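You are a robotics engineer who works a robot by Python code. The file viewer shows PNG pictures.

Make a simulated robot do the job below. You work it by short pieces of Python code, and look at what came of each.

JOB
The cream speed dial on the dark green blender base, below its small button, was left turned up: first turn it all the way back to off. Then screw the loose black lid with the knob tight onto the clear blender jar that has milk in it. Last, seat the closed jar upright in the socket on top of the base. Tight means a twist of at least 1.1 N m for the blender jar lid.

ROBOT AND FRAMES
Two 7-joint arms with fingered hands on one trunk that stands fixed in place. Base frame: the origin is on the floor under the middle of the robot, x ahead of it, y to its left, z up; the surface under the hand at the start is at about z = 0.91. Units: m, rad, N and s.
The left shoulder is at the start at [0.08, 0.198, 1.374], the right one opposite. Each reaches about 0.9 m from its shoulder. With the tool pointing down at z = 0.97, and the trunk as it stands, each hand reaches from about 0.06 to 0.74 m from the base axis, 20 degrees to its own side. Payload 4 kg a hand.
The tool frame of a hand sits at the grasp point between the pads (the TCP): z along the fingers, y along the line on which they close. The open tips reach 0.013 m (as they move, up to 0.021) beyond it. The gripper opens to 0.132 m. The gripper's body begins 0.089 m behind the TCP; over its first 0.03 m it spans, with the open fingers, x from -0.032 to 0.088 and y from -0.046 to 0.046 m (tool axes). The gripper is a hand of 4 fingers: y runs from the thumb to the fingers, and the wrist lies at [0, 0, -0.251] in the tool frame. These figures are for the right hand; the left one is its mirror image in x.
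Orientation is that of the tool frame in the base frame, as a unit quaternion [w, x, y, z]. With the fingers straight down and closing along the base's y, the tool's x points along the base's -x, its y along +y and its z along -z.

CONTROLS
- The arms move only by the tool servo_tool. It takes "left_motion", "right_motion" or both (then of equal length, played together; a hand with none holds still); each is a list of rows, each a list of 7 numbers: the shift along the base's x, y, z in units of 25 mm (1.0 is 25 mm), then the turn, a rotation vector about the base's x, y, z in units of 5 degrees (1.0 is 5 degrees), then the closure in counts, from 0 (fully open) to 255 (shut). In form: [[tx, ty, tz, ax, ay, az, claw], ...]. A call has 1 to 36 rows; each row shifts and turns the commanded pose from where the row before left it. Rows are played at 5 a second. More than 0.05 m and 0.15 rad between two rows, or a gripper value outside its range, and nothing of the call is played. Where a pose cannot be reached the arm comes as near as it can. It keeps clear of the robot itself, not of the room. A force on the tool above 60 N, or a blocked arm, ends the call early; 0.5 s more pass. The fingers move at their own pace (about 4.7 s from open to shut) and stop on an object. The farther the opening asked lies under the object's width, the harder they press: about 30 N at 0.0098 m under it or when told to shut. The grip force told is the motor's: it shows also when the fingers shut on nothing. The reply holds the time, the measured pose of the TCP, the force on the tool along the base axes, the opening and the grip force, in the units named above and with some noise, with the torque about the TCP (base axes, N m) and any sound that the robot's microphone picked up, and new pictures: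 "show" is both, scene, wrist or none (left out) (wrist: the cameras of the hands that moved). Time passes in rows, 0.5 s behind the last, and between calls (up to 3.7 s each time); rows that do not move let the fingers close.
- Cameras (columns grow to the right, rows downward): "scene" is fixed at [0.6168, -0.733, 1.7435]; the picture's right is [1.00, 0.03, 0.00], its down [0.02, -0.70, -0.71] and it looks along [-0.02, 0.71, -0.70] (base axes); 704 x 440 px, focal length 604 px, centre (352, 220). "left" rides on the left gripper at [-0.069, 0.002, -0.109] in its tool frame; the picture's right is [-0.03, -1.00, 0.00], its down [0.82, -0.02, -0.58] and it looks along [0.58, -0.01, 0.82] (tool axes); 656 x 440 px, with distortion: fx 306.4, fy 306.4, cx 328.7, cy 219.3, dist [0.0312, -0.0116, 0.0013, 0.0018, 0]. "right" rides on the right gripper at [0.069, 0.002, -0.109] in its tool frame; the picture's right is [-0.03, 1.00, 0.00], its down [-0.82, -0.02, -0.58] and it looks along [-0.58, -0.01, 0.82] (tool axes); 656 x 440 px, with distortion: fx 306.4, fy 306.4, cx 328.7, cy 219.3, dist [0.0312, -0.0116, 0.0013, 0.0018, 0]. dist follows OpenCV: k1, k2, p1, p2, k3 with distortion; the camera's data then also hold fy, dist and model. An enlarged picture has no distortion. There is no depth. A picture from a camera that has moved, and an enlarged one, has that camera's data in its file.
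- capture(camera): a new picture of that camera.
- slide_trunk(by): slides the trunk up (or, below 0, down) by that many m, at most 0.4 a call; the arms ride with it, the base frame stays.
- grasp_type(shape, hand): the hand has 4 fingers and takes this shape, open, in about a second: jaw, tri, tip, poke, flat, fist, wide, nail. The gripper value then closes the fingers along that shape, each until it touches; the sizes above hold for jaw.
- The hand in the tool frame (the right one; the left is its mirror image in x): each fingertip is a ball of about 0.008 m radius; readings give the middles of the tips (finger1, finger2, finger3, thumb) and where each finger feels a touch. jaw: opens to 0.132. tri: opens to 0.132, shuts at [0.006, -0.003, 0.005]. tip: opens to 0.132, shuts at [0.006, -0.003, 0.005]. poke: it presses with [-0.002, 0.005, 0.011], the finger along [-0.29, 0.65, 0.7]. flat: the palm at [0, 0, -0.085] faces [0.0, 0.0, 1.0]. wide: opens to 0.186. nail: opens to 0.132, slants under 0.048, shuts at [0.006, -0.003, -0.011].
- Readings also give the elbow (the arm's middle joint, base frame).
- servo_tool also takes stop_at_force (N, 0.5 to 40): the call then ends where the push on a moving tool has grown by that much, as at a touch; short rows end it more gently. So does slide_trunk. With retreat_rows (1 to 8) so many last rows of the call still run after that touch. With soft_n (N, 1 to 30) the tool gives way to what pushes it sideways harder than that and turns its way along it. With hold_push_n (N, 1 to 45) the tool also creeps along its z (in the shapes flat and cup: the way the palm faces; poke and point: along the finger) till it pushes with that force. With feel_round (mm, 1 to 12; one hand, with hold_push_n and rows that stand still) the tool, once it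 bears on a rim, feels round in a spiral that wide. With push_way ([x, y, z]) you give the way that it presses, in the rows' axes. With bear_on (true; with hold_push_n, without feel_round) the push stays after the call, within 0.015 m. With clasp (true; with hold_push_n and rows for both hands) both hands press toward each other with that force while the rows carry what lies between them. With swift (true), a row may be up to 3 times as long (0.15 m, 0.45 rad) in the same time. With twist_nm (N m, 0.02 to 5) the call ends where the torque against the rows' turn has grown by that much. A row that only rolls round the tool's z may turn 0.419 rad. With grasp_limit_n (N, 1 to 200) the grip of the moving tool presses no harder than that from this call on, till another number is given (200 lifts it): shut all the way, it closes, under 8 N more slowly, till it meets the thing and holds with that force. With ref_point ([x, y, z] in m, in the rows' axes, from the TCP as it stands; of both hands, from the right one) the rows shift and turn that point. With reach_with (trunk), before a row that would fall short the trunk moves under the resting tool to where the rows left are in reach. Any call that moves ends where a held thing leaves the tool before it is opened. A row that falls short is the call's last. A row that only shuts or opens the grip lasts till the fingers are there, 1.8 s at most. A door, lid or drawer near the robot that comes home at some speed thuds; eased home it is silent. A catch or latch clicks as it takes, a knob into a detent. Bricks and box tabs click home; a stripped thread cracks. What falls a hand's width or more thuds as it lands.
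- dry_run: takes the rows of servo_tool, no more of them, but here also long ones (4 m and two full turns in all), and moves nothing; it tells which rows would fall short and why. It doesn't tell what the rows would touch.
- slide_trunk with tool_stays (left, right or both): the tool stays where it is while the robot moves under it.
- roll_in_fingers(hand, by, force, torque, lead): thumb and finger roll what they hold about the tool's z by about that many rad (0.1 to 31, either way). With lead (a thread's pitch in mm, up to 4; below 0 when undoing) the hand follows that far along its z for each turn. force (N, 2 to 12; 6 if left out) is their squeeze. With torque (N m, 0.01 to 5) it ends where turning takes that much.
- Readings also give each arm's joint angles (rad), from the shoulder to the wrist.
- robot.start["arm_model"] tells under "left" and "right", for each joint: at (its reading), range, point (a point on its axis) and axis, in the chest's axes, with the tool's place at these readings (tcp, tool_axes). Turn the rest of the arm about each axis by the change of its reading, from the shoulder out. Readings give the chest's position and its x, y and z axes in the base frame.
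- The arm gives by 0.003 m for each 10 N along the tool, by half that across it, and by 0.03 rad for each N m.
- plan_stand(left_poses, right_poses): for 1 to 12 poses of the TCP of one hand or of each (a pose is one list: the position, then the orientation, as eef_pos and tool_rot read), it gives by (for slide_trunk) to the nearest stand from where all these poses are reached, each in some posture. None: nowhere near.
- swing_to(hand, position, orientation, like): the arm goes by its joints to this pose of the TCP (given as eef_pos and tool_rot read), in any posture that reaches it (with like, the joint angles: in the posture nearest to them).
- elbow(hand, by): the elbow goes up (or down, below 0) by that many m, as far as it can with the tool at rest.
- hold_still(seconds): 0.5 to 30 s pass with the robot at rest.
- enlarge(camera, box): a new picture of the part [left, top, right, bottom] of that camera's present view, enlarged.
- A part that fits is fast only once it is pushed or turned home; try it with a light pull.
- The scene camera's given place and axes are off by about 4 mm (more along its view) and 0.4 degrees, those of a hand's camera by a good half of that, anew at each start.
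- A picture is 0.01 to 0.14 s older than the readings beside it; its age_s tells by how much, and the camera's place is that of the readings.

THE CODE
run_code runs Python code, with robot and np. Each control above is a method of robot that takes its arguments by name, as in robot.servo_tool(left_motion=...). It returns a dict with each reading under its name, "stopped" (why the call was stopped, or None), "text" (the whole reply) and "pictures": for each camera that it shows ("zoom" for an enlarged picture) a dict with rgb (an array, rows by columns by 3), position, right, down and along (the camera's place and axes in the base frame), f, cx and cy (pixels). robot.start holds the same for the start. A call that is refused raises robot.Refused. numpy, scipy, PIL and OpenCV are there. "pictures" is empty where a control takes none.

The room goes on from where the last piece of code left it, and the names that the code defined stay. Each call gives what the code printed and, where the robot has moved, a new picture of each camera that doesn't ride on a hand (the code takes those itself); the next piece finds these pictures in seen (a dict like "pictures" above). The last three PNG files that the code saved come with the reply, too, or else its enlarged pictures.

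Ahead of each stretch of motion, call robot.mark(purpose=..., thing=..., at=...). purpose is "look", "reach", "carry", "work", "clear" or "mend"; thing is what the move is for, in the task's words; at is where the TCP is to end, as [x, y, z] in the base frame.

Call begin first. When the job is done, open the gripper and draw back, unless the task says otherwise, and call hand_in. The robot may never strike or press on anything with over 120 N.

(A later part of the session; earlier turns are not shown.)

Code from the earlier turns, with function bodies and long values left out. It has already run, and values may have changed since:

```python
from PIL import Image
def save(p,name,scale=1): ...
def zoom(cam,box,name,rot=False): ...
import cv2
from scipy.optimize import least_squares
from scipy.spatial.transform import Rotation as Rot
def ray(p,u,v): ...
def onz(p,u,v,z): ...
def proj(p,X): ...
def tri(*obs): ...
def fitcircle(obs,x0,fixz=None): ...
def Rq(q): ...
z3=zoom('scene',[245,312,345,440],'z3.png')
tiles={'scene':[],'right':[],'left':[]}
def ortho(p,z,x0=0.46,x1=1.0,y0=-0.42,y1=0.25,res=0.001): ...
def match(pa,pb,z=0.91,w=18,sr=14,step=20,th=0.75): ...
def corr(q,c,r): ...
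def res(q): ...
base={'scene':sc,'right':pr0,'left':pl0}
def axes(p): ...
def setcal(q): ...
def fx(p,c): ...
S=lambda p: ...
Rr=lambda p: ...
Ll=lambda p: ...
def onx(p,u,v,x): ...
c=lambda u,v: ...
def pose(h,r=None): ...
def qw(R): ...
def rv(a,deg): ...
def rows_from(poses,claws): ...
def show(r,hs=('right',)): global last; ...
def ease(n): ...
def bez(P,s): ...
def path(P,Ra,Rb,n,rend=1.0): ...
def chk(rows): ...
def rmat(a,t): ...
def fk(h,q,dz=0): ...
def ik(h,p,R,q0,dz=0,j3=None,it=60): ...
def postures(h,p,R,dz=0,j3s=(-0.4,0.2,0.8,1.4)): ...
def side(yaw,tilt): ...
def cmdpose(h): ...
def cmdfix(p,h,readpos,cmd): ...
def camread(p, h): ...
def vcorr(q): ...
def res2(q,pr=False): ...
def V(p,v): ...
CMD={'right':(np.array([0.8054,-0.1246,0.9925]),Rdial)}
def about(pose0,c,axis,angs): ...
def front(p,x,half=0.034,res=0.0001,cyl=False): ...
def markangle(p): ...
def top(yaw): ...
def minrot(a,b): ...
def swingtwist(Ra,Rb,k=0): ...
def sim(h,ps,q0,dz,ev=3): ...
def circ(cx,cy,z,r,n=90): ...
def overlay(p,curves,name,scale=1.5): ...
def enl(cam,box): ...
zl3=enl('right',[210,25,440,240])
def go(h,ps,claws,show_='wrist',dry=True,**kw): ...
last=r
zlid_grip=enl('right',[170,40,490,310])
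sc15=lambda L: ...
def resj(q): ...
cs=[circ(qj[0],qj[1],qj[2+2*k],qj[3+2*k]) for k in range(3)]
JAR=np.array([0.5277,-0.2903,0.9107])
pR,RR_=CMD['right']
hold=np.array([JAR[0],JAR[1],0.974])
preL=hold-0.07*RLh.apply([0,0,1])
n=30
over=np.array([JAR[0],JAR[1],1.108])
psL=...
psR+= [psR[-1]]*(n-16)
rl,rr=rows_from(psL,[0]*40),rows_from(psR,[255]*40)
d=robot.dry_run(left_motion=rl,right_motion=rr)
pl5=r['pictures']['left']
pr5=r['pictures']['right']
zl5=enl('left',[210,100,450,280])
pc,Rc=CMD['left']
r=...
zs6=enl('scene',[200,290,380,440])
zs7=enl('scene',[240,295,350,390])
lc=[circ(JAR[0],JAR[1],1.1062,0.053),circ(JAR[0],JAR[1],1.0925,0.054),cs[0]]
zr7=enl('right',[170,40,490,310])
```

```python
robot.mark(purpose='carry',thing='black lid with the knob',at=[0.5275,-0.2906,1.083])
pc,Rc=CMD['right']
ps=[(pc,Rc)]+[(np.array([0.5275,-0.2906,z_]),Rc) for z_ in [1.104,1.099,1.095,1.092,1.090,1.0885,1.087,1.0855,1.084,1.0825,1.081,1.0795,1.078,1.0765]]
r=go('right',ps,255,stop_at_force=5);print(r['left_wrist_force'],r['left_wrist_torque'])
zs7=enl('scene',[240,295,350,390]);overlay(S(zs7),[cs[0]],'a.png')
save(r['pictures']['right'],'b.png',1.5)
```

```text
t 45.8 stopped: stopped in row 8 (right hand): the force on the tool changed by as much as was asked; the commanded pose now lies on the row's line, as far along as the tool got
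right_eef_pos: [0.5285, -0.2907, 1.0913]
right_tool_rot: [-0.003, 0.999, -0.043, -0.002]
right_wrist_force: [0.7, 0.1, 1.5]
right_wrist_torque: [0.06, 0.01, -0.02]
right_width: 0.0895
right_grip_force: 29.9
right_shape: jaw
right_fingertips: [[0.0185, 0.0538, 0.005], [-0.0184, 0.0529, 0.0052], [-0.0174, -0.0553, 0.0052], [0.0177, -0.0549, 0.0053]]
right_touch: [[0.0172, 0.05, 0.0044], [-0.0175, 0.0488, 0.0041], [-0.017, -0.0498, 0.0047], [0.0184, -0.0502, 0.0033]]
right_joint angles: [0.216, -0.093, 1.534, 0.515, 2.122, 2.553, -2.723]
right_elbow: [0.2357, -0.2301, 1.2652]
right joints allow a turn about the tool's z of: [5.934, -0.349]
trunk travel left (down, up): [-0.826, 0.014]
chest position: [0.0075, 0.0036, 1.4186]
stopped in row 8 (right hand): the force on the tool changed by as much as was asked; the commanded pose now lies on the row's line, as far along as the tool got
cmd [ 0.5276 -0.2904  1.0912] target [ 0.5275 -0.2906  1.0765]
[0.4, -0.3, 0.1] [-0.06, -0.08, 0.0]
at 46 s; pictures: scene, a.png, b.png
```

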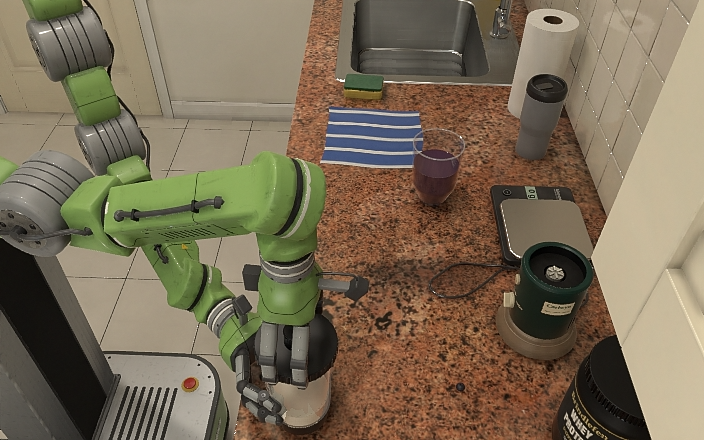

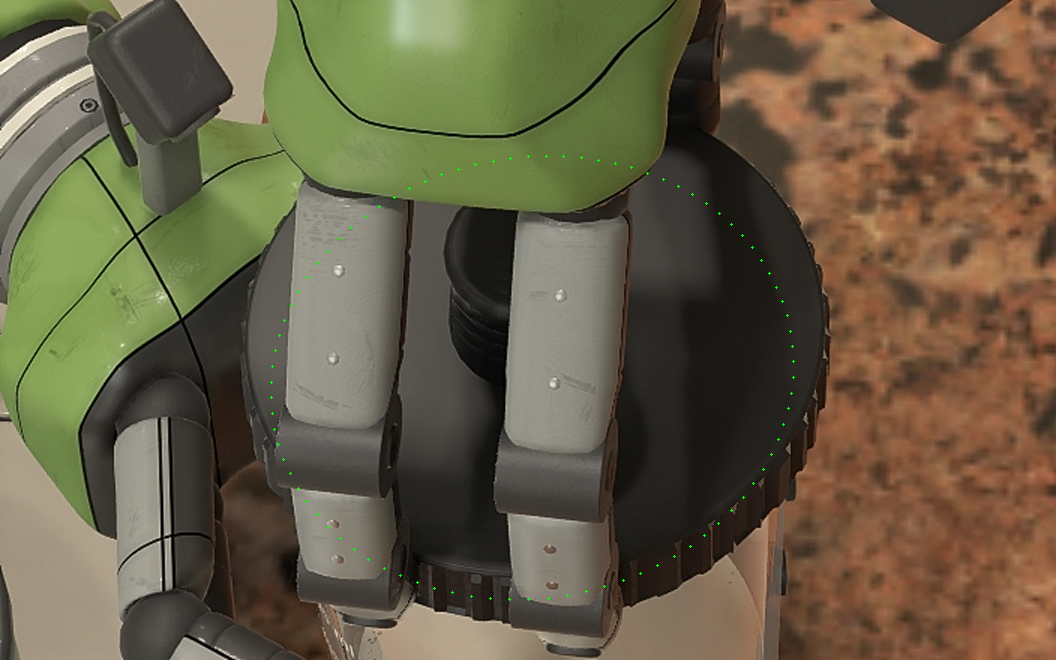

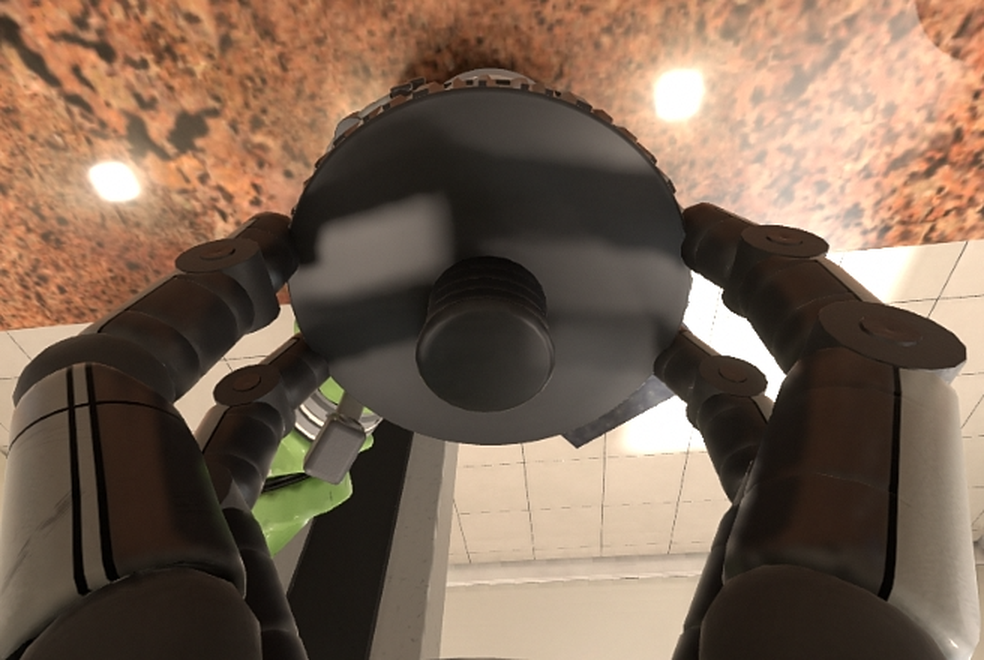

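```python
robot.mark(purpose='work',thing='black lid with the knob',at=[0.5275,-0.2906,1.087])
r=robot.servo_tool(right_motion=[[0,0,0,0,0,0,255]]*4,hold_push_n=8,bear_on=True,show='wrist');show(r,('right',));print(r['left_wrist_force'],r['left_wrist_torque'],cmdpose('right'))
zs7=enl('scene',[240,295,350,390]);overlay(S(zs7),[cs[0],circ(JAR[0],JAR[1],r['right_eef_pos'][2]-0.002,0.053)],'a.png')
zr8=enl('right',[170,40,490,310]);save(zr8,'b.png',1.5)
```

```text
t 47.1 stopped: None
right_eef_pos: [0.5283, -0.2908, 1.0901]
right_tool_rot: [-0.006, 0.999, -0.044, -0.001]
right_wrist_force: [-0.1, 0.5, 7.5]
right_mean force: [-0.24, -0.46, 5.99]
right_still pressing with: 8
right_wrist_torque: [0.38, 0.07, 0.0]
right_width: 0.0895
right_grip_force: 30.0
right_shape: jaw
right_fingertips: [[0.0185, 0.0538, 0.005], [-0.0184, 0.0529, 0.0052], [-0.0174, -0.0553, 0.0052], [0.0177, -0.0549, 0.0053]]
right_touch: [[0.0165, 0.0497, 0.0047], [-0.0175, 0.0489, 0.004], [-0.019, -0.05, 0.005], [0.0181, -0.0516, 0.0014]]
right_joint angles: [0.22, -0.091, 1.525, 0.52, 2.135, 2.552, -2.723]
right_elbow: [0.2289, -0.2303, 1.2626]
right joints allow a turn about the tool's z of: [5.934, -0.349]
trunk travel left (down, up): [-0.826, 0.014]
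chest position: [0.007, 0.0039, 1.4187]
[1.4, -0.2, 0.1] [-0.01, -0.08, -0.03] [ 0.5281 -0.2902  1.0872]
at 47 s; pictures: scene, a.png, b.png
```

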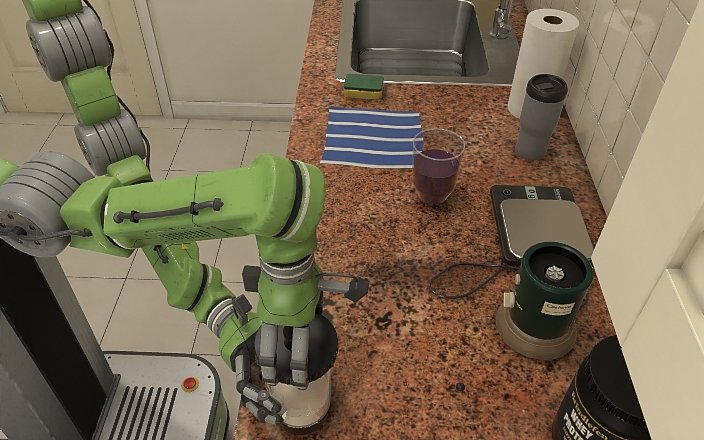

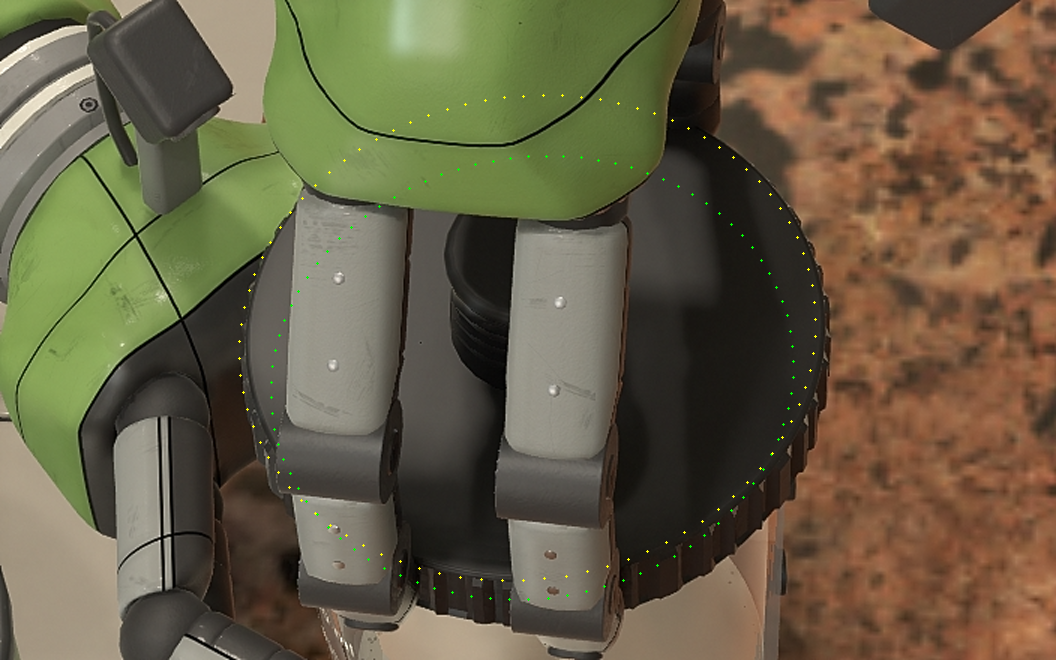

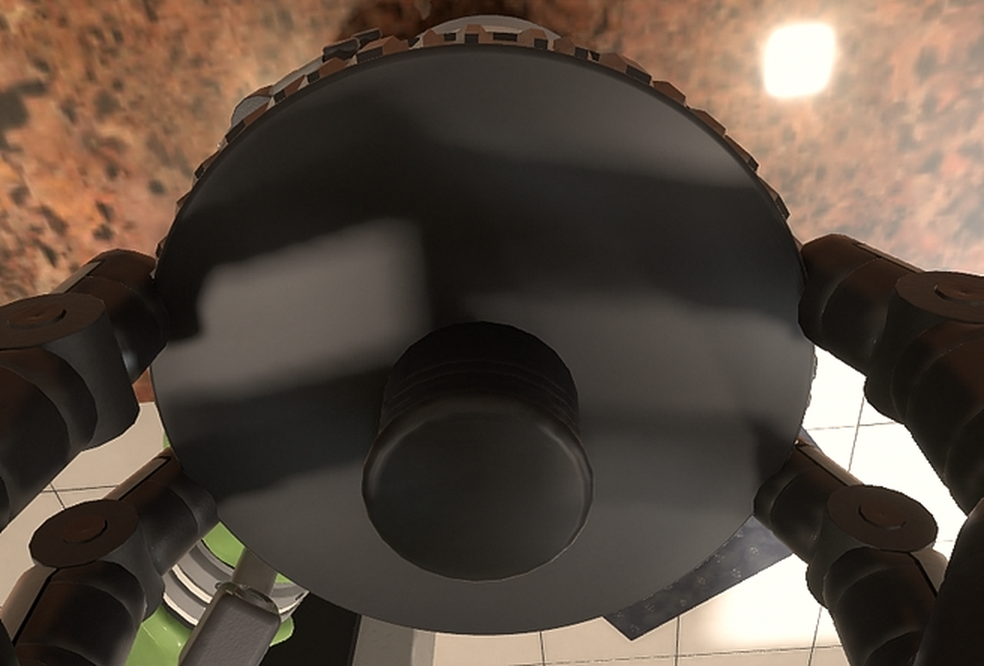

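```python
st=np.array([-0.00012,0.0005,0])/0.025
r=robot.servo_tool(right_motion=[[st[0],st[1],0,0,0,0,255]]*4+[[0,0,0,0,0,0,255]]*5,hold_push_n=5,bear_on=True,show='wrist');show(r,('right',));print(r['left_wrist_force'],r['left_wrist_torque'],cmdpose('right'))
zs7=enl('scene',[240,295,350,390]);overlay(S(zs7),[cs[0],circ(JAR[0],JAR[1],r['right_eef_pos'][2]-0.002,0.053)],'a.png')
```

```text
t 49.4 stopped: None
right_eef_pos: [0.5288, -0.289, 1.0898]
right_tool_rot: [-0.003, 0.999, -0.043, -0.001]
right_wrist_force: [-0.3, -1.4, 4.5]
right_mean force: [-0.14, -1.32, 4.26]
right_still pressing with: 5
right_wrist_torque: [0.2, 0.05, 0.02]
right_width: 0.0894
right_grip_force: 29.7
right_shape: jaw
right_fingertips: [[0.0185, 0.0538, 0.005], [-0.0184, 0.0529, 0.0052], [-0.0174, -0.0553, 0.0052], [0.0177, -0.0549, 0.0053]]
right_touch: [[0.0181, 0.0503, 0.0052], [-0.0168, 0.0487, 0.0039], [-0.0166, -0.0502, 0.0049], [0.0175, -0.051, 0.0031]]
right_joint angles: [0.215, -0.094, 1.531, 0.518, 2.128, 2.552, -2.721]
right_elbow: [0.2319, -0.2322, 1.2649]
right joints allow a turn about the tool's z of: [5.934, -0.349]
trunk travel left (down, up): [-0.826, 0.014]
chest position: [0.0073, 0.0038, 1.4186]
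[0.3, 1.2, -0.9] [-0.15, -0.01, -0.04] [ 0.5276 -0.2881  1.0882]
at 49 s; pictures: scene, a.png
```

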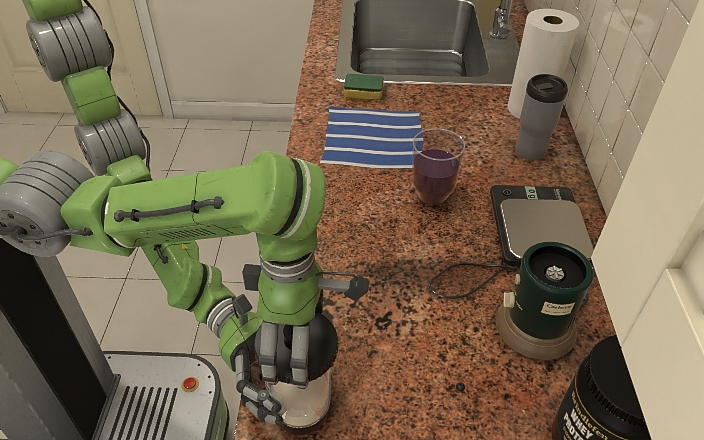

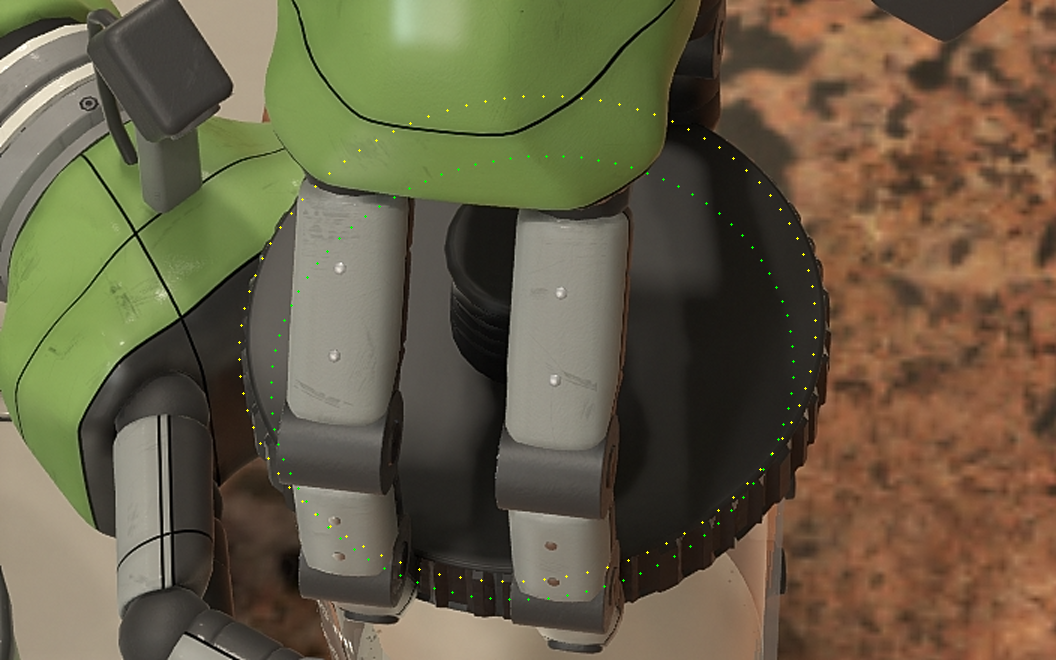

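```python
from scipy.ndimage import map_coordinates
def polar(p,cx,cy,z,r0,r1,n=360,m=120):
    t=np.radians(np.arange(n)*360/n);rr=np.linspace(r0,r1,m);T_,R_=np.meshgrid(t,rr)
    uv=proj(p,np.stack([cx+R_.ravel()*np.cos(T_.ravel()),cy+R_.ravel()*np.sin(T_.ravel()),np.full(T_.size,z)],1)).astype(np.float32)
    return cv2.remap(p['rgb'],uv[:,0].reshape(T_.shape),uv[:,1].reshape(T_.shape),cv2.INTER_CUBIC)
A=polar(S(z3),JAR[0],JAR[1],1.0745,0.042,0.054,1080,240)
zs9=enl('scene',[240,295,350,390])
B=polar(S(zs9),JAR[0],JAR[1],1.0880,0.047,0.059,1080,240)
B=np.clip(255*(B/255.)**0.6,0,255).astype(np.uint8)
I=np.vstack([A,B]).copy()
for y_ in range(0,480,20):I[y_,::12]=(0,255,0)
Image.fromarray(I).save('a.png')
z3b=enl('scene',[245,312,345,440])
Image.fromarray(np.hstack([z3['rgb'][:,200:520],z3b['rgb'][:,200:520]])).resize((1280,880),Image.LANCZOS).save('b.png')
zl9=enl('left',[130,0,560,290]);save(zl9,'c.png',1.5)
```

```text
at 49 s; pictures: a.png, b.png, c.png
```

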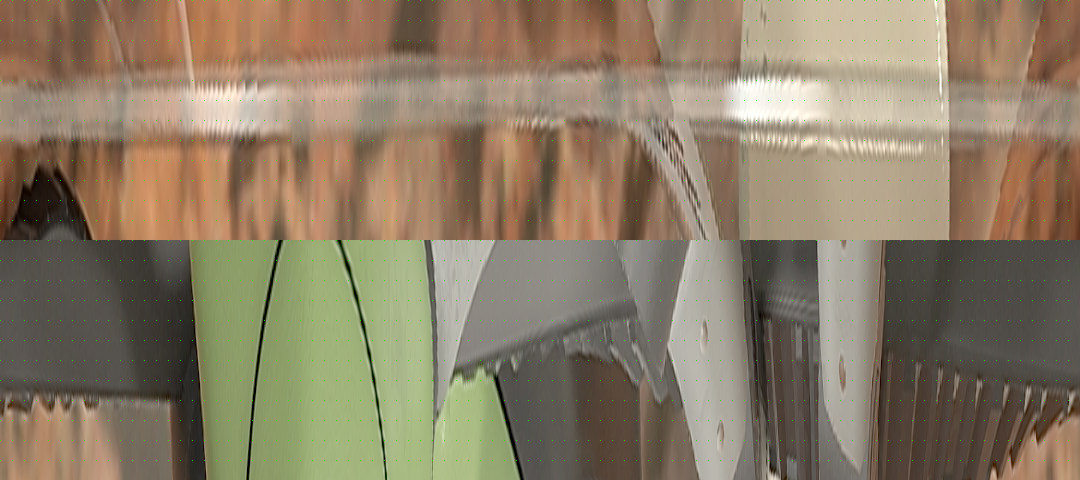

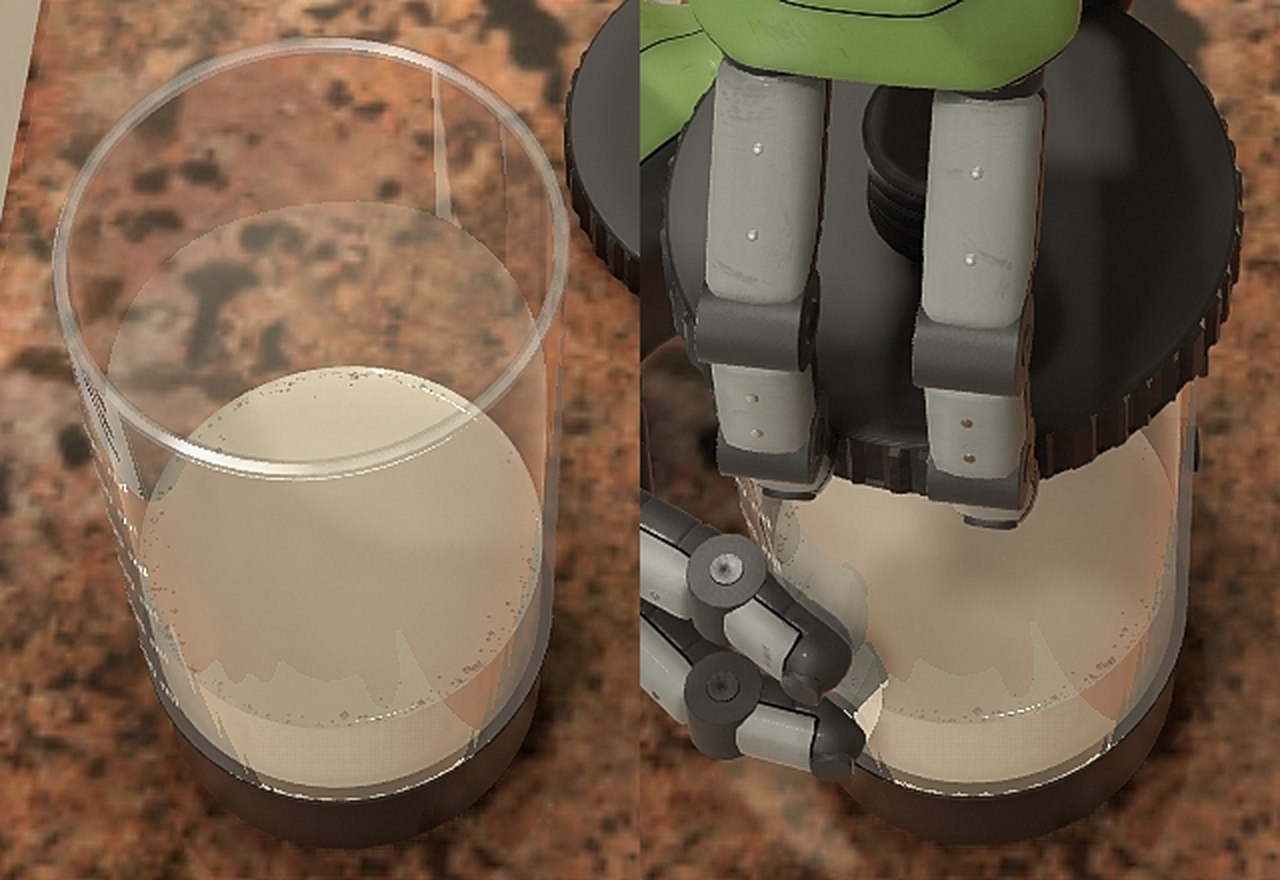

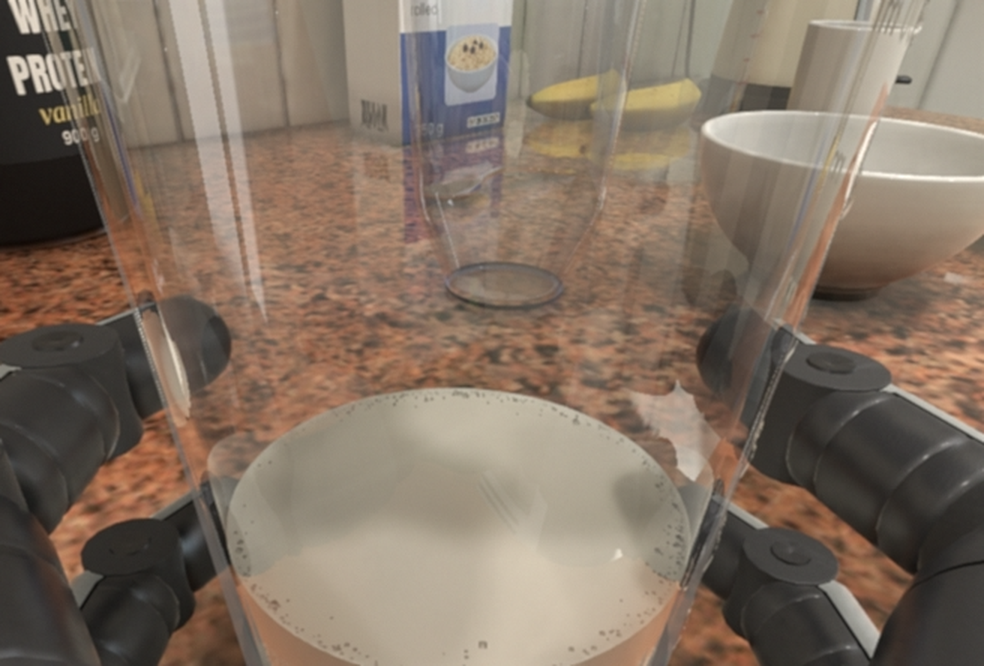

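```python
def toolcam(p,h='right'):
    # calibrated camera in the tool frame
    sg=1 if h=='right' else -1
    At=Rq(robot.start[h+'_tool_rot']).as_matrix().T@axes(base[h])
    o=dict(p);o['position']=np.array([sg*0.0688,0.0006,-0.1087]);o['right'],o['down'],o['along']=At.T
    return fx(o,h)
zr9=enl('right',[170,40,490,310])
gam=lambda B:np.clip(255*(B/255.)**0.55,0,255).astype(np.uint8)
ims=[]
ims.append(gam(polar(toolcam(zl3),0,0,0.0600,0.049,0.057,1080,120)))
ims.append(gam(polar(toolcam(zl3),0,0,0.0371,0.012,0.020,1080,120)))
for p in(zlid_grip,zr7,zr9):
    ims.append(gam(polar(toolcam(p),0,0,0.002,0.049,0.057,1080,120)))
    ims.append(gam(polar(toolcam(p),0,0,-0.0209,0.012,0.020,1080,120)))
I=np.vstack(ims).copy()
for y_ in range(0,I.shape[0],15):I[y_,::10]=(0,255,0) if y_%120!=60 else (255,0,0)
Image.fromarray(I).save('a.png')
zf=enl('right',[120,130,250,290]);Image.fromarray(gam(zf['rgb'])).resize((984,666)).save('b.png')
```

```text
at 49 s; pictures: a.png, b.png
```

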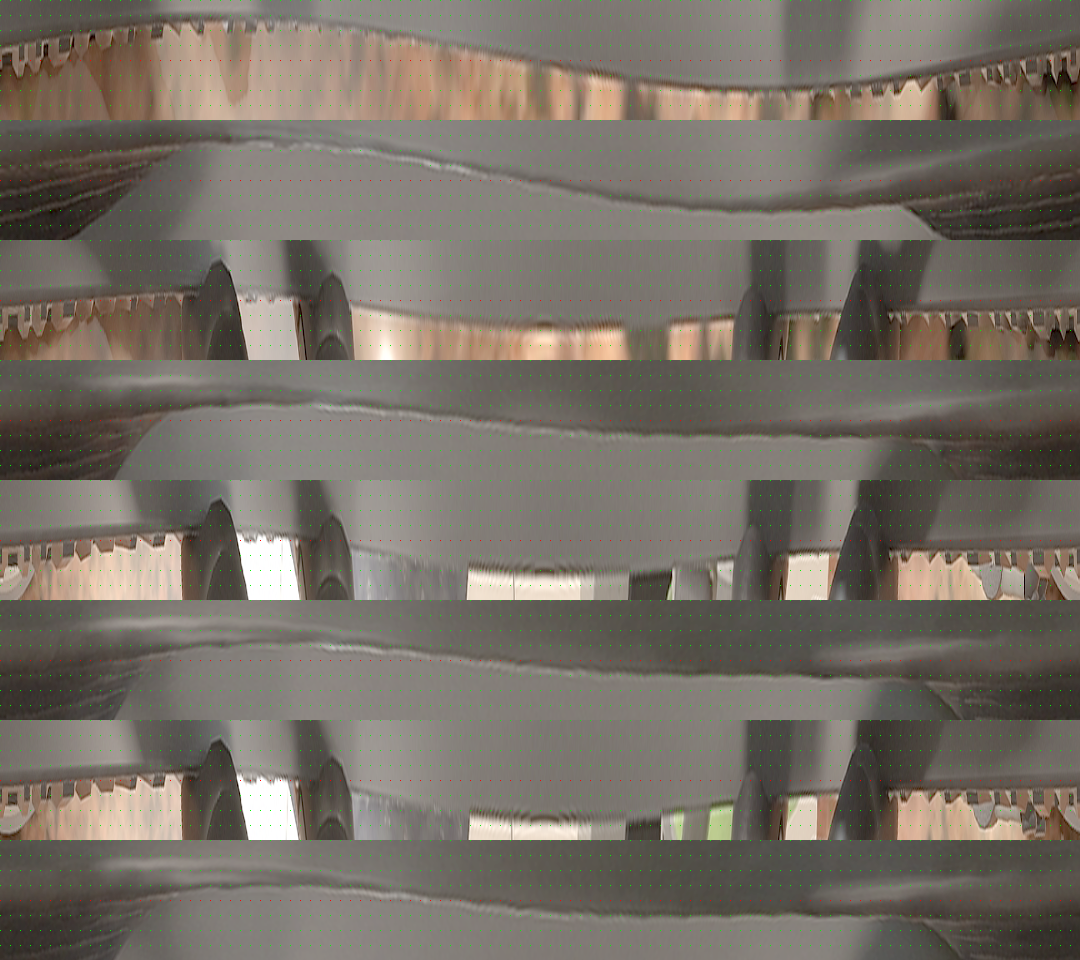

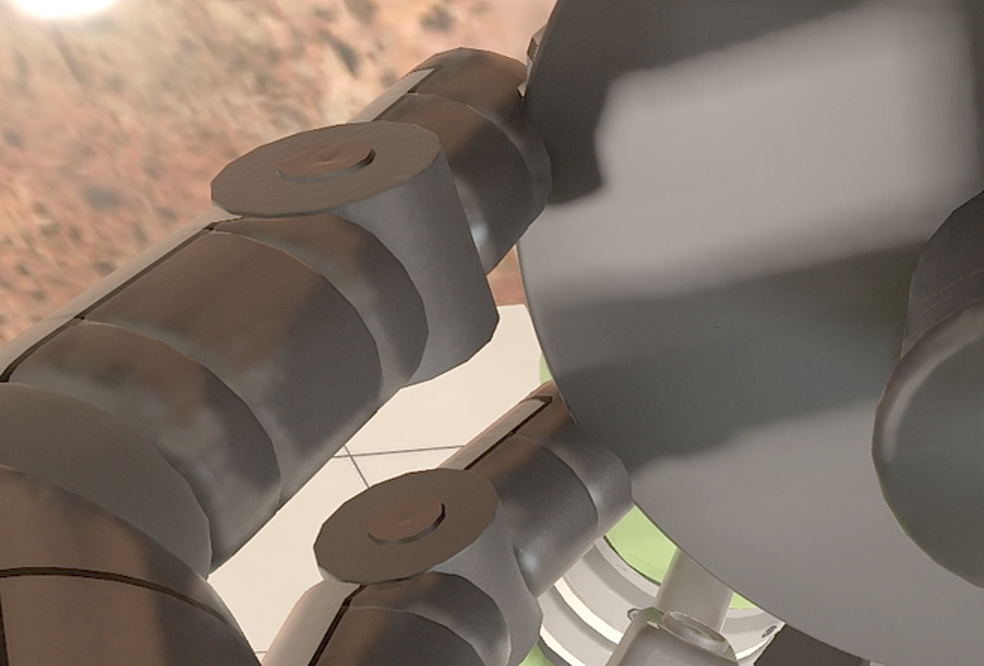

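```python
st=np.array([-0.0011,-0.0030,0])/0.025/5
r=robot.servo_tool(right_motion=[[st[0],st[1],0,1.0/25,0,0,255]]*5+[[0,0,0,0,0,0,255]]*4,hold_push_n=5,bear_on=True,show='wrist');show(r,('right',));print(r['left_wrist_force'],r['left_wrist_torque'],cmdpose('right'))
def tq(h='right',n=8):
    o=[robot.capture(camera='scene') for _ in range(n)]
    return o
o=tq(n=1);print(o[0].keys())
zs9=enl('scene',[240,295,350,390]);overlay(S(zs9),[cs[0],circ(JAR[0],JAR[1],r['right_eef_pos'][2]-0.0015,0.053)],'a.png')
```

```text
t 51.7 stopped: None
right_eef_pos: [0.5283, -0.2893, 1.0898]
right_tool_rot: [-0.013, 0.999, -0.045, 0.0]
right_wrist_force: [0.5, 1.7, 2.8]
right_mean force: [0.14, 1.64, 4.14]
right_still pressing with: 5
right_wrist_torque: [0.26, 0.01, -0.03]
right_width: 0.0894
right_grip_force: 30.0
right_shape: jaw
right_fingertips: [[0.0185, 0.0538, 0.005], [-0.0184, 0.0529, 0.0052], [-0.0174, -0.0553, 0.0052], [0.0177, -0.0549, 0.0053]]
right_touch: [[0.018, 0.0499, 0.0056], [-0.0171, 0.0487, 0.0036], [-0.0167, -0.0496, 0.0051], [0.0177, -0.0514, 0.0018]]
right_joint angles: [0.23, -0.096, 1.527, 0.524, 2.145, 2.553, -2.726]
right_elbow: [0.2303, -0.2337, 1.2601]
right joints allow a turn about the tool's z of: [5.934, -0.349]
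trunk travel left (down, up): [-0.826, 0.014]
chest position: [0.0071, 0.0041, 1.4186]
[-0.6, -1.8, -0.3] [0.0, -0.05, 0.04] [ 0.5266 -0.2912  1.0877]
dict_keys(['stopped', 'text', 'taken', 'pictures'])
at 52 s; pictures: scene, a.png
```

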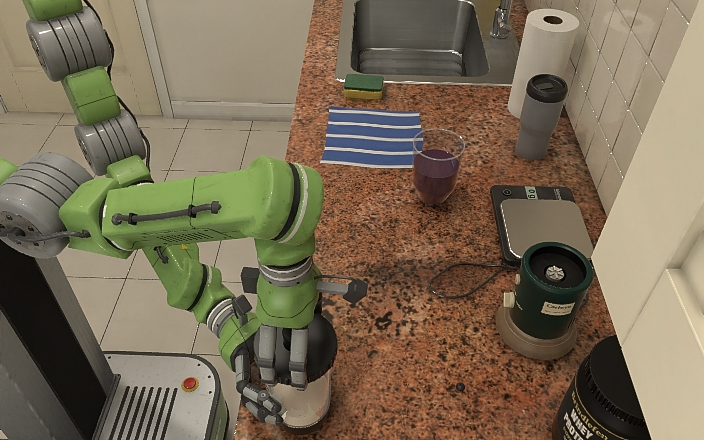

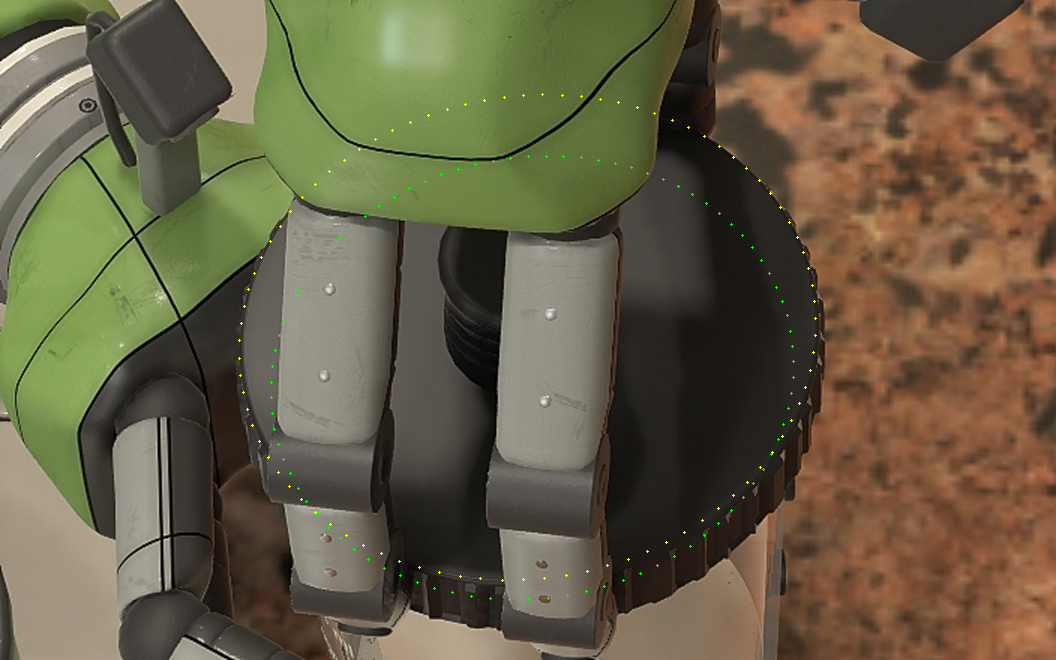

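```python
zr10=enl('right',[170,40,490,310]);pr10=robot.capture(camera='right')['pictures']['right']
zsk=enl('scene',[245,305,345,390])
Image.fromarray(gam(zr10['rgb'])).resize((1312,888),Image.BICUBIC).save('a.png')
Image.fromarray(gam(zsk['rgb'])).resize((1408,880),Image.BICUBIC).save('b.png')
zl10=enl('left',[130,0,560,390])
def jarlines(p,c_,r0=0.0435,z0=0.94,r1=0.0487,z1=1.0745):
    d=c_[:2]-p['position'][:2];L=np.linalg.norm(d);a0=np.arctan2(-d[1],-d[0]);out=[]
    for sg in(1,-1):
        for s_ in np.linspace(0,1,40):
            r_=r0+(r1-r0)*s_;a=a0+sg*np.arccos((r0+(r1-r0)*(p['position'][2]-z0)/(z1-z0))/L)
            out.append([c_[0]+r_*np.cos(a),c_[1]+r_*np.sin(a),z0+(z1-z0)*s_])
    return np.array(out)
overlay(Ll(zl10),[jarlines(Ll(zl10),JAR),cs[2]],'c.png')
# true pose of the right camera from the counter's pattern
P3=[];U=[]
zc=[enl('right',[0,0,300,200]),enl('right',[356,0,656,200])]
for pb in zc:
    for pa in tiles['scene']:
        for ua,ub,Pa,Pb in match(S(pa),Rr(pb),z=0.9107,step=14):P3.append(Pa);U.append(ray(Rr(pb),*ub))
    for pa in tiles['right']:
        for ua,ub,Pa,Pb in match(V(pa,'r0'),Rr(pb),z=0.9107,step=14):P3.append(Pa);U.append(ray(Rr(pb),*ub))
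def rs(q):
    Rm=Rot.from_rotvec(q[3:]).as_matrix();out=[]
    for X,(o,d) in zip(P3,U):
        o=o+q[:3];d=Rm@d;out+=list((o+d*(0.9107-o[2])/d[2]-X)[:2]/0.0004)
    return out
s=least_squares(rs,np.zeros(6),loss='soft_l1');print(len(P3),s.x,np.std(s.fun),np.sqrt(np.diag(np.linalg.inv(s.jac.T@s.jac))))
```

```text
25 [ 0.      0.0006  0.0001 -0.0031 -0.0008  0.0018] 0.18001230250364286 [0.0017 0.0009 0.0018 0.0045 0.0047 0.0021]
at 52 s; pictures: a.png, b.png, c.png
```

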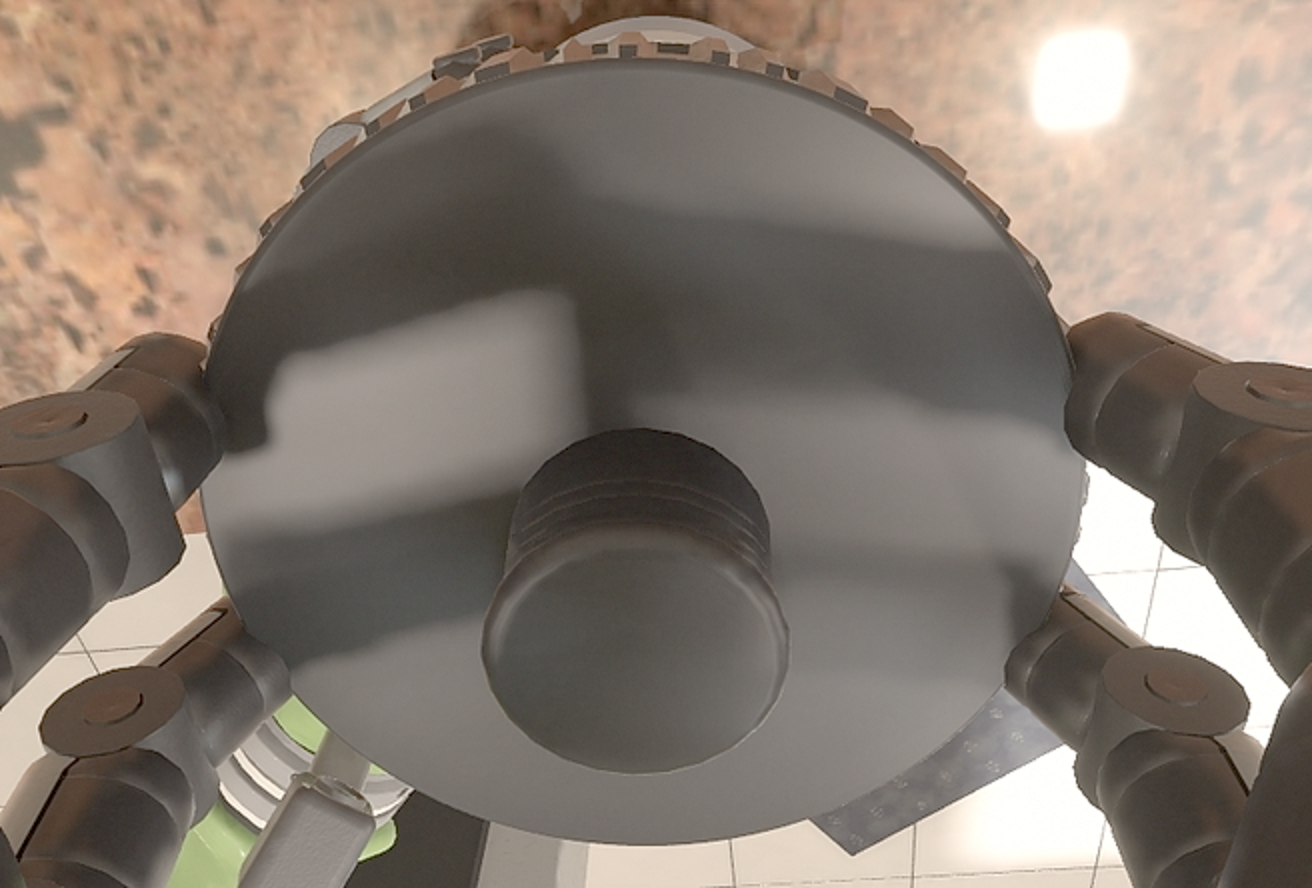

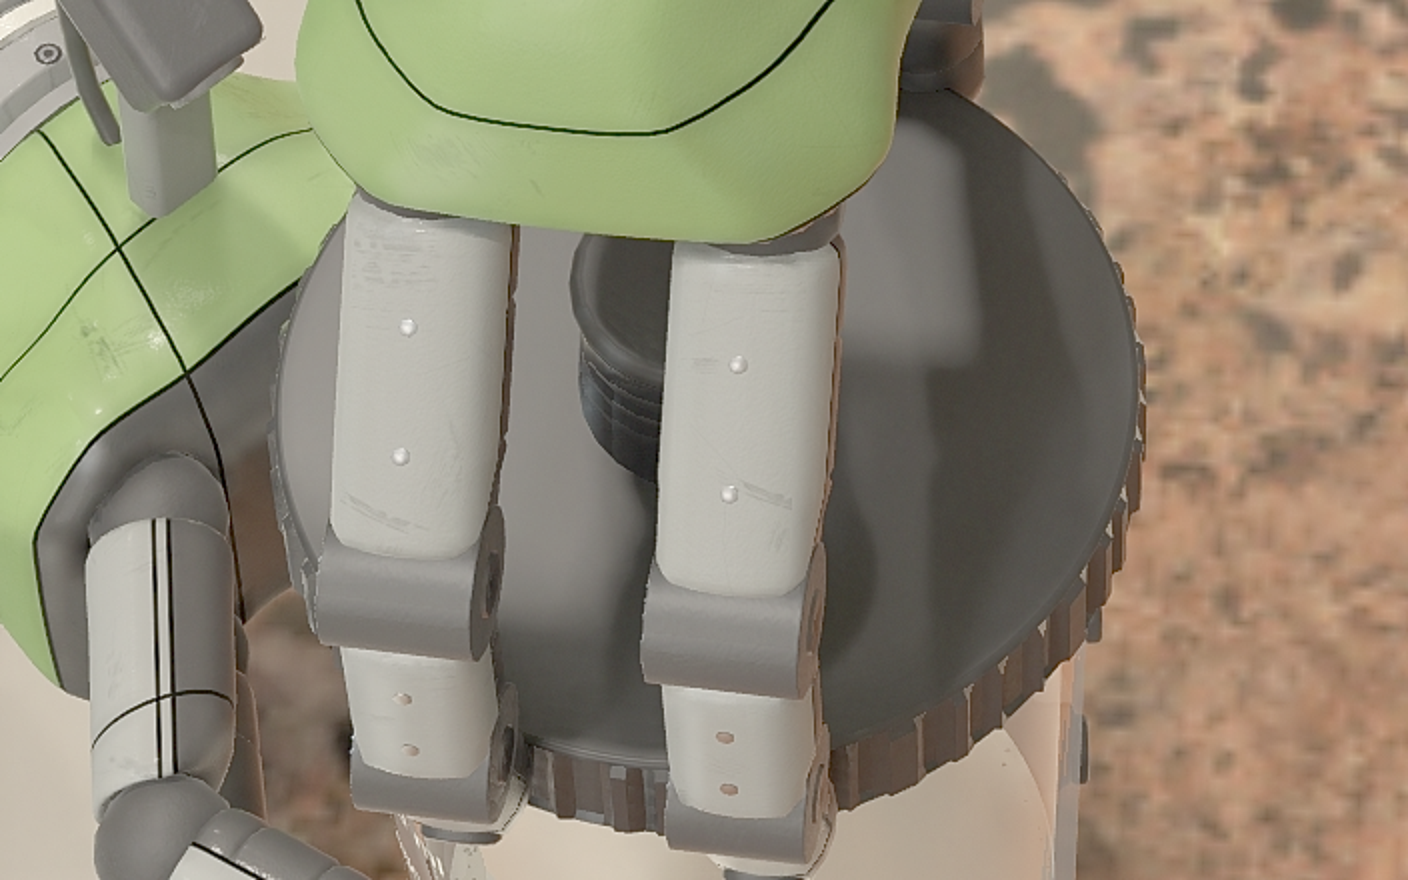

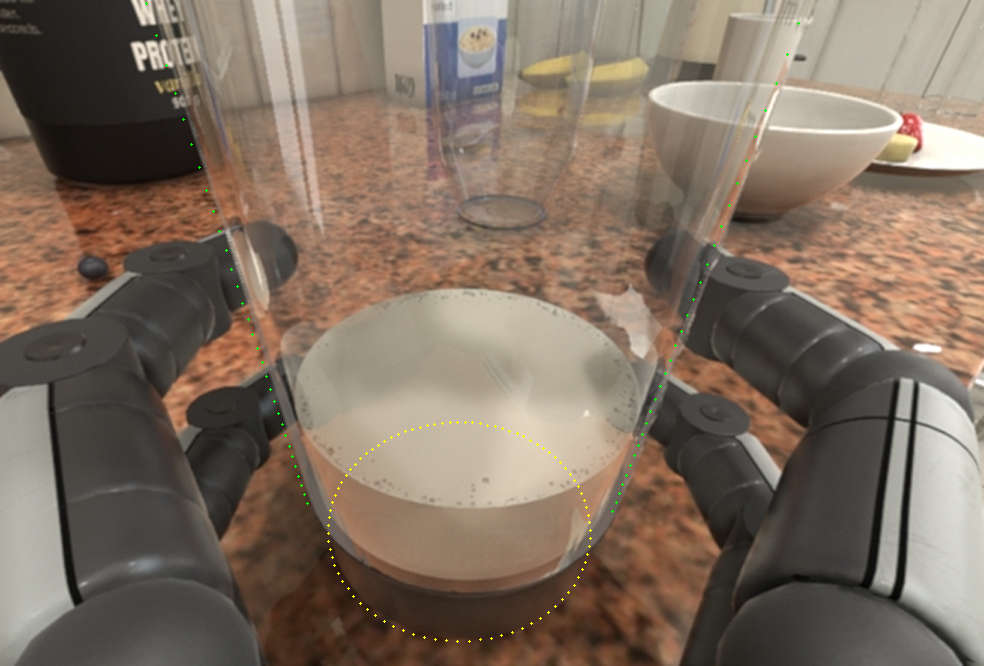

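```python
r=robot.servo_tool(right_motion=[[0,0,0,0,0,0,255]]*3,hold_push_n=9,feel_round=4,show='wrist');show(r,('right',));print(r['left_wrist_force'],r['left_wrist_torque'],cmdpose('right'))
zs9=enl('scene',[240,295,350,390]);overlay(S(zs9),[cs[0],circ(JAR[0],JAR[1],r['right_eef_pos'][2]-0.0015,0.053)],'a.png')
```

```text
t 64.0 stopped: stopped in row 3 (right hand): it sank and bears again, or is held from two sides; the commanded pose is now the measured one
right_eef_pos: [0.5264, -0.2897, 1.0787]
right_tool_rot: [-0.006, 0.999, -0.036, 0.015]
right_wrist_force: [-1.3, -0.6, 1.4]
right_mean force: [0.36, 1.09, 5.91]
right_wrist_torque: [0.06, 0.05, 0.02]
right_width: 0.0894
right_grip_force: 30.0
right_shape: jaw
right_fingertips: [[0.0185, 0.0538, 0.005], [-0.0184, 0.0529, 0.0052], [-0.0181, -0.0535, 0.0049], [0.018, -0.0546, 0.005]]
right_touch: [[0.0164, 0.0497, 0.0047], [-0.0164, 0.0487, 0.0038], [-0.0181, -0.0499, 0.0048], [0.0186, -0.0509, 0.0031]]
right_joint angles: [0.222, -0.152, 1.51, 0.6, 2.182, 2.496, -2.695]
right_elbow: [0.2219, -0.2303, 1.2496]
right joints allow a turn about the tool's z of: [5.934, -0.349]
the right tool went since the first touch: [-0.0006, 0.0016, -0.01]
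trunk travel left (down, up): [-0.826, 0.014]
chest position: [0.0076, 0.0035, 1.4186]
stopped in row 3 (right hand): it sank and bears again, or is held from two sides; the commanded pose is now the measured one
[0.8, -0.3, 0.3] [-0.07, -0.02, -0.01] [ 0.5263 -0.2887  1.0795]
at 64 s; pictures: scene, a.png
```

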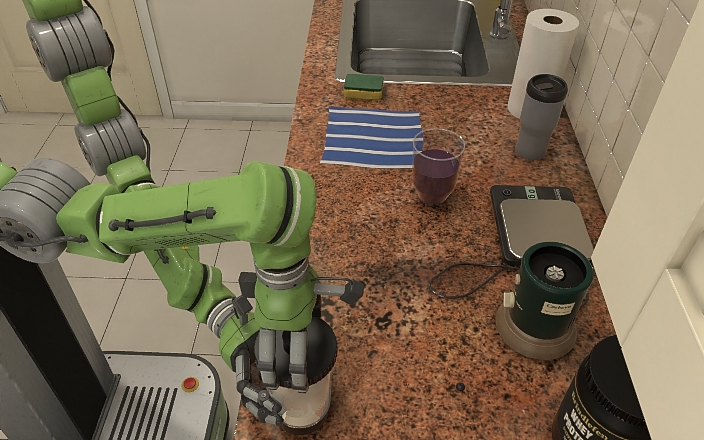

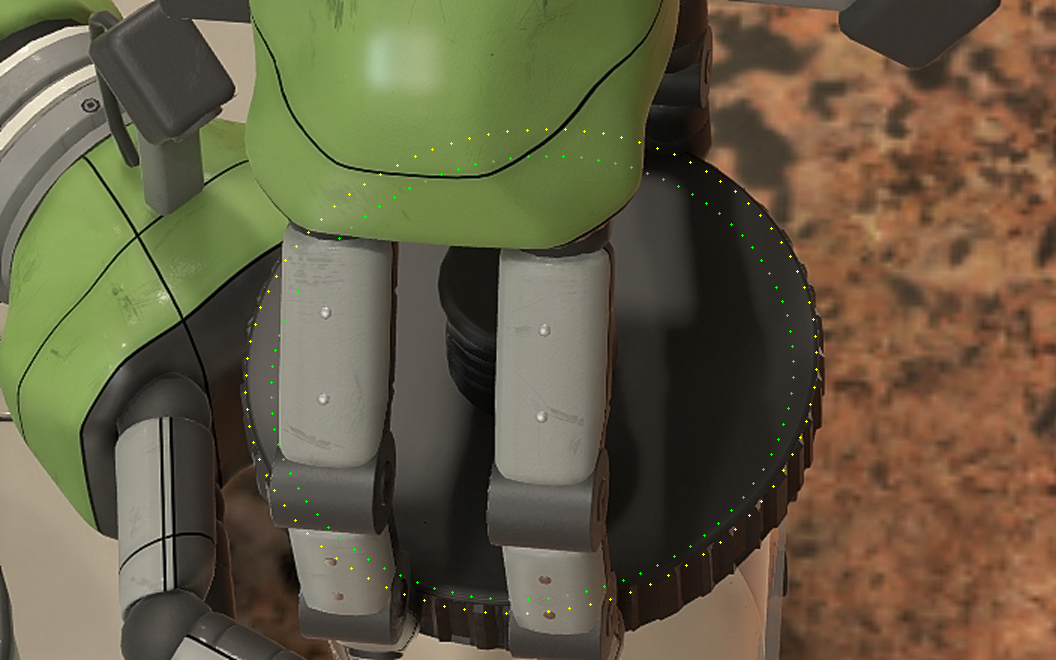

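```python
zl_ref=enl('left',[200,150,460,390])
robot.mark(purpose='work',thing='black lid with the knob',at=[0.5265,-0.289,1.078])
steps=[3,5,7]+[8]*22+[6,4]
rows=[[0,0,0,0,0,-a/5,255] for a in steps]
print(sum(steps),robot.dry_run(right_motion=rows+[[0,0,0,0,0,-125/5,255]])['text'])
def yawof(r,h='right'):
    x=Rq(r[h+'_tool_rot']).apply([1,0,0]);return np.degrees(np.arctan2(-x[1],-x[0]))
print('yaw0',yawof(last))
r=robot.servo_tool(right_motion=rows,hold_push_n=6,push_way=[0,0,-1],bear_on=True,twist_nm=0.6,show='wrist');show(r,('right','left'));print('yaw',yawof(r))
save(r['pictures']['right'],'a.png',1.5)
zl11=enl('left',[200,150,460,390]);Image.fromarray(np.hstack([zl_ref['rgb'],zl11['rgb']])).save('b.png')
zoom('scene',[220,270,380,410],'c.png');
```

```text
201 every row is in reach
right fingertips at the last pose, as now bent (base frame): [[0.569, -0.326, 1.074], [0.537, -0.343, 1.073], [0.484, -0.251, 1.075], [0.515, -0.232, 1.076]]
yaw0 175.86128487382743
t 67.6 stopped: stopped in row 16 (right hand): the torque grew by the amount asked; the commanded pose is now the measured one
left_eef_pos: [0.5275, -0.2922, 0.9749]
left_tool_rot: [0.642, 0.263, 0.676, -0.25]
left_wrist_force: [0.2, -1.0, 1.1]
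left_wrist_torque: [-0.03, -0.11, 0.13]
left_width: 0.0775
left_grip_force: 30.2
left_shape: jaw
left_fingertips: [[-0.0182, 0.0487, 0.0057], [0.0178, 0.0471, 0.0049], [0.0175, -0.0458, 0.0053], [-0.0175, -0.048, 0.0043]]
left_touch: [[-0.0198, 0.0443, 0.0047], [0.0183, 0.0428, 0.0038], [0.0182, -0.0411, 0.0034], [-0.0185, -0.0443, -0.001]]
left_joint angles: [-0.897, 0.347, -0.147, 1.11, 0.565, 0.304, 0.871]
left_elbow: [0.1568, 0.0974, 1.1046]
right_eef_pos: [0.5264, -0.288, 1.0792]
right_tool_rot: [-0.01, -0.57, 0.822, -0.015]
right_wrist_force: [-0.5, 0.8, -0.1]
right_wrist_torque: [0.01, -0.01, -0.22]
right_width: 0.0894
right_grip_force: 29.9
right_shape: jaw
right_fingertips: [[0.0185, 0.0538, 0.005], [-0.0184, 0.0529, 0.0052], [-0.0181, -0.0535, 0.0049], [0.0185, -0.0547, 0.0052]]
right_touch: [[0.0182, 0.0504, 0.0052], [-0.0169, 0.0486, 0.0037], [-0.0182, -0.0511, 0.0061], [0.0176, -0.0512, 0.0018]]
right_joint angles: [0.192, -0.044, 1.22, 0.89, 1.831, 2.84, -1.126]
right_elbow: [0.2368, -0.2277, 1.2195]
right joints allow a turn about the tool's z of: [4.014, -2.269]
trunk travel left (down, up): [-0.826, 0.014]
chest position: [0.0074, 0.0035, 1.4186]
stopped in row 16 (right hand): the torque grew by the amount asked; the commanded pose is now the measured one
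yaw 69.46452154333913
at 68 s; pictures: scene, a.png, b.png, c.png
```

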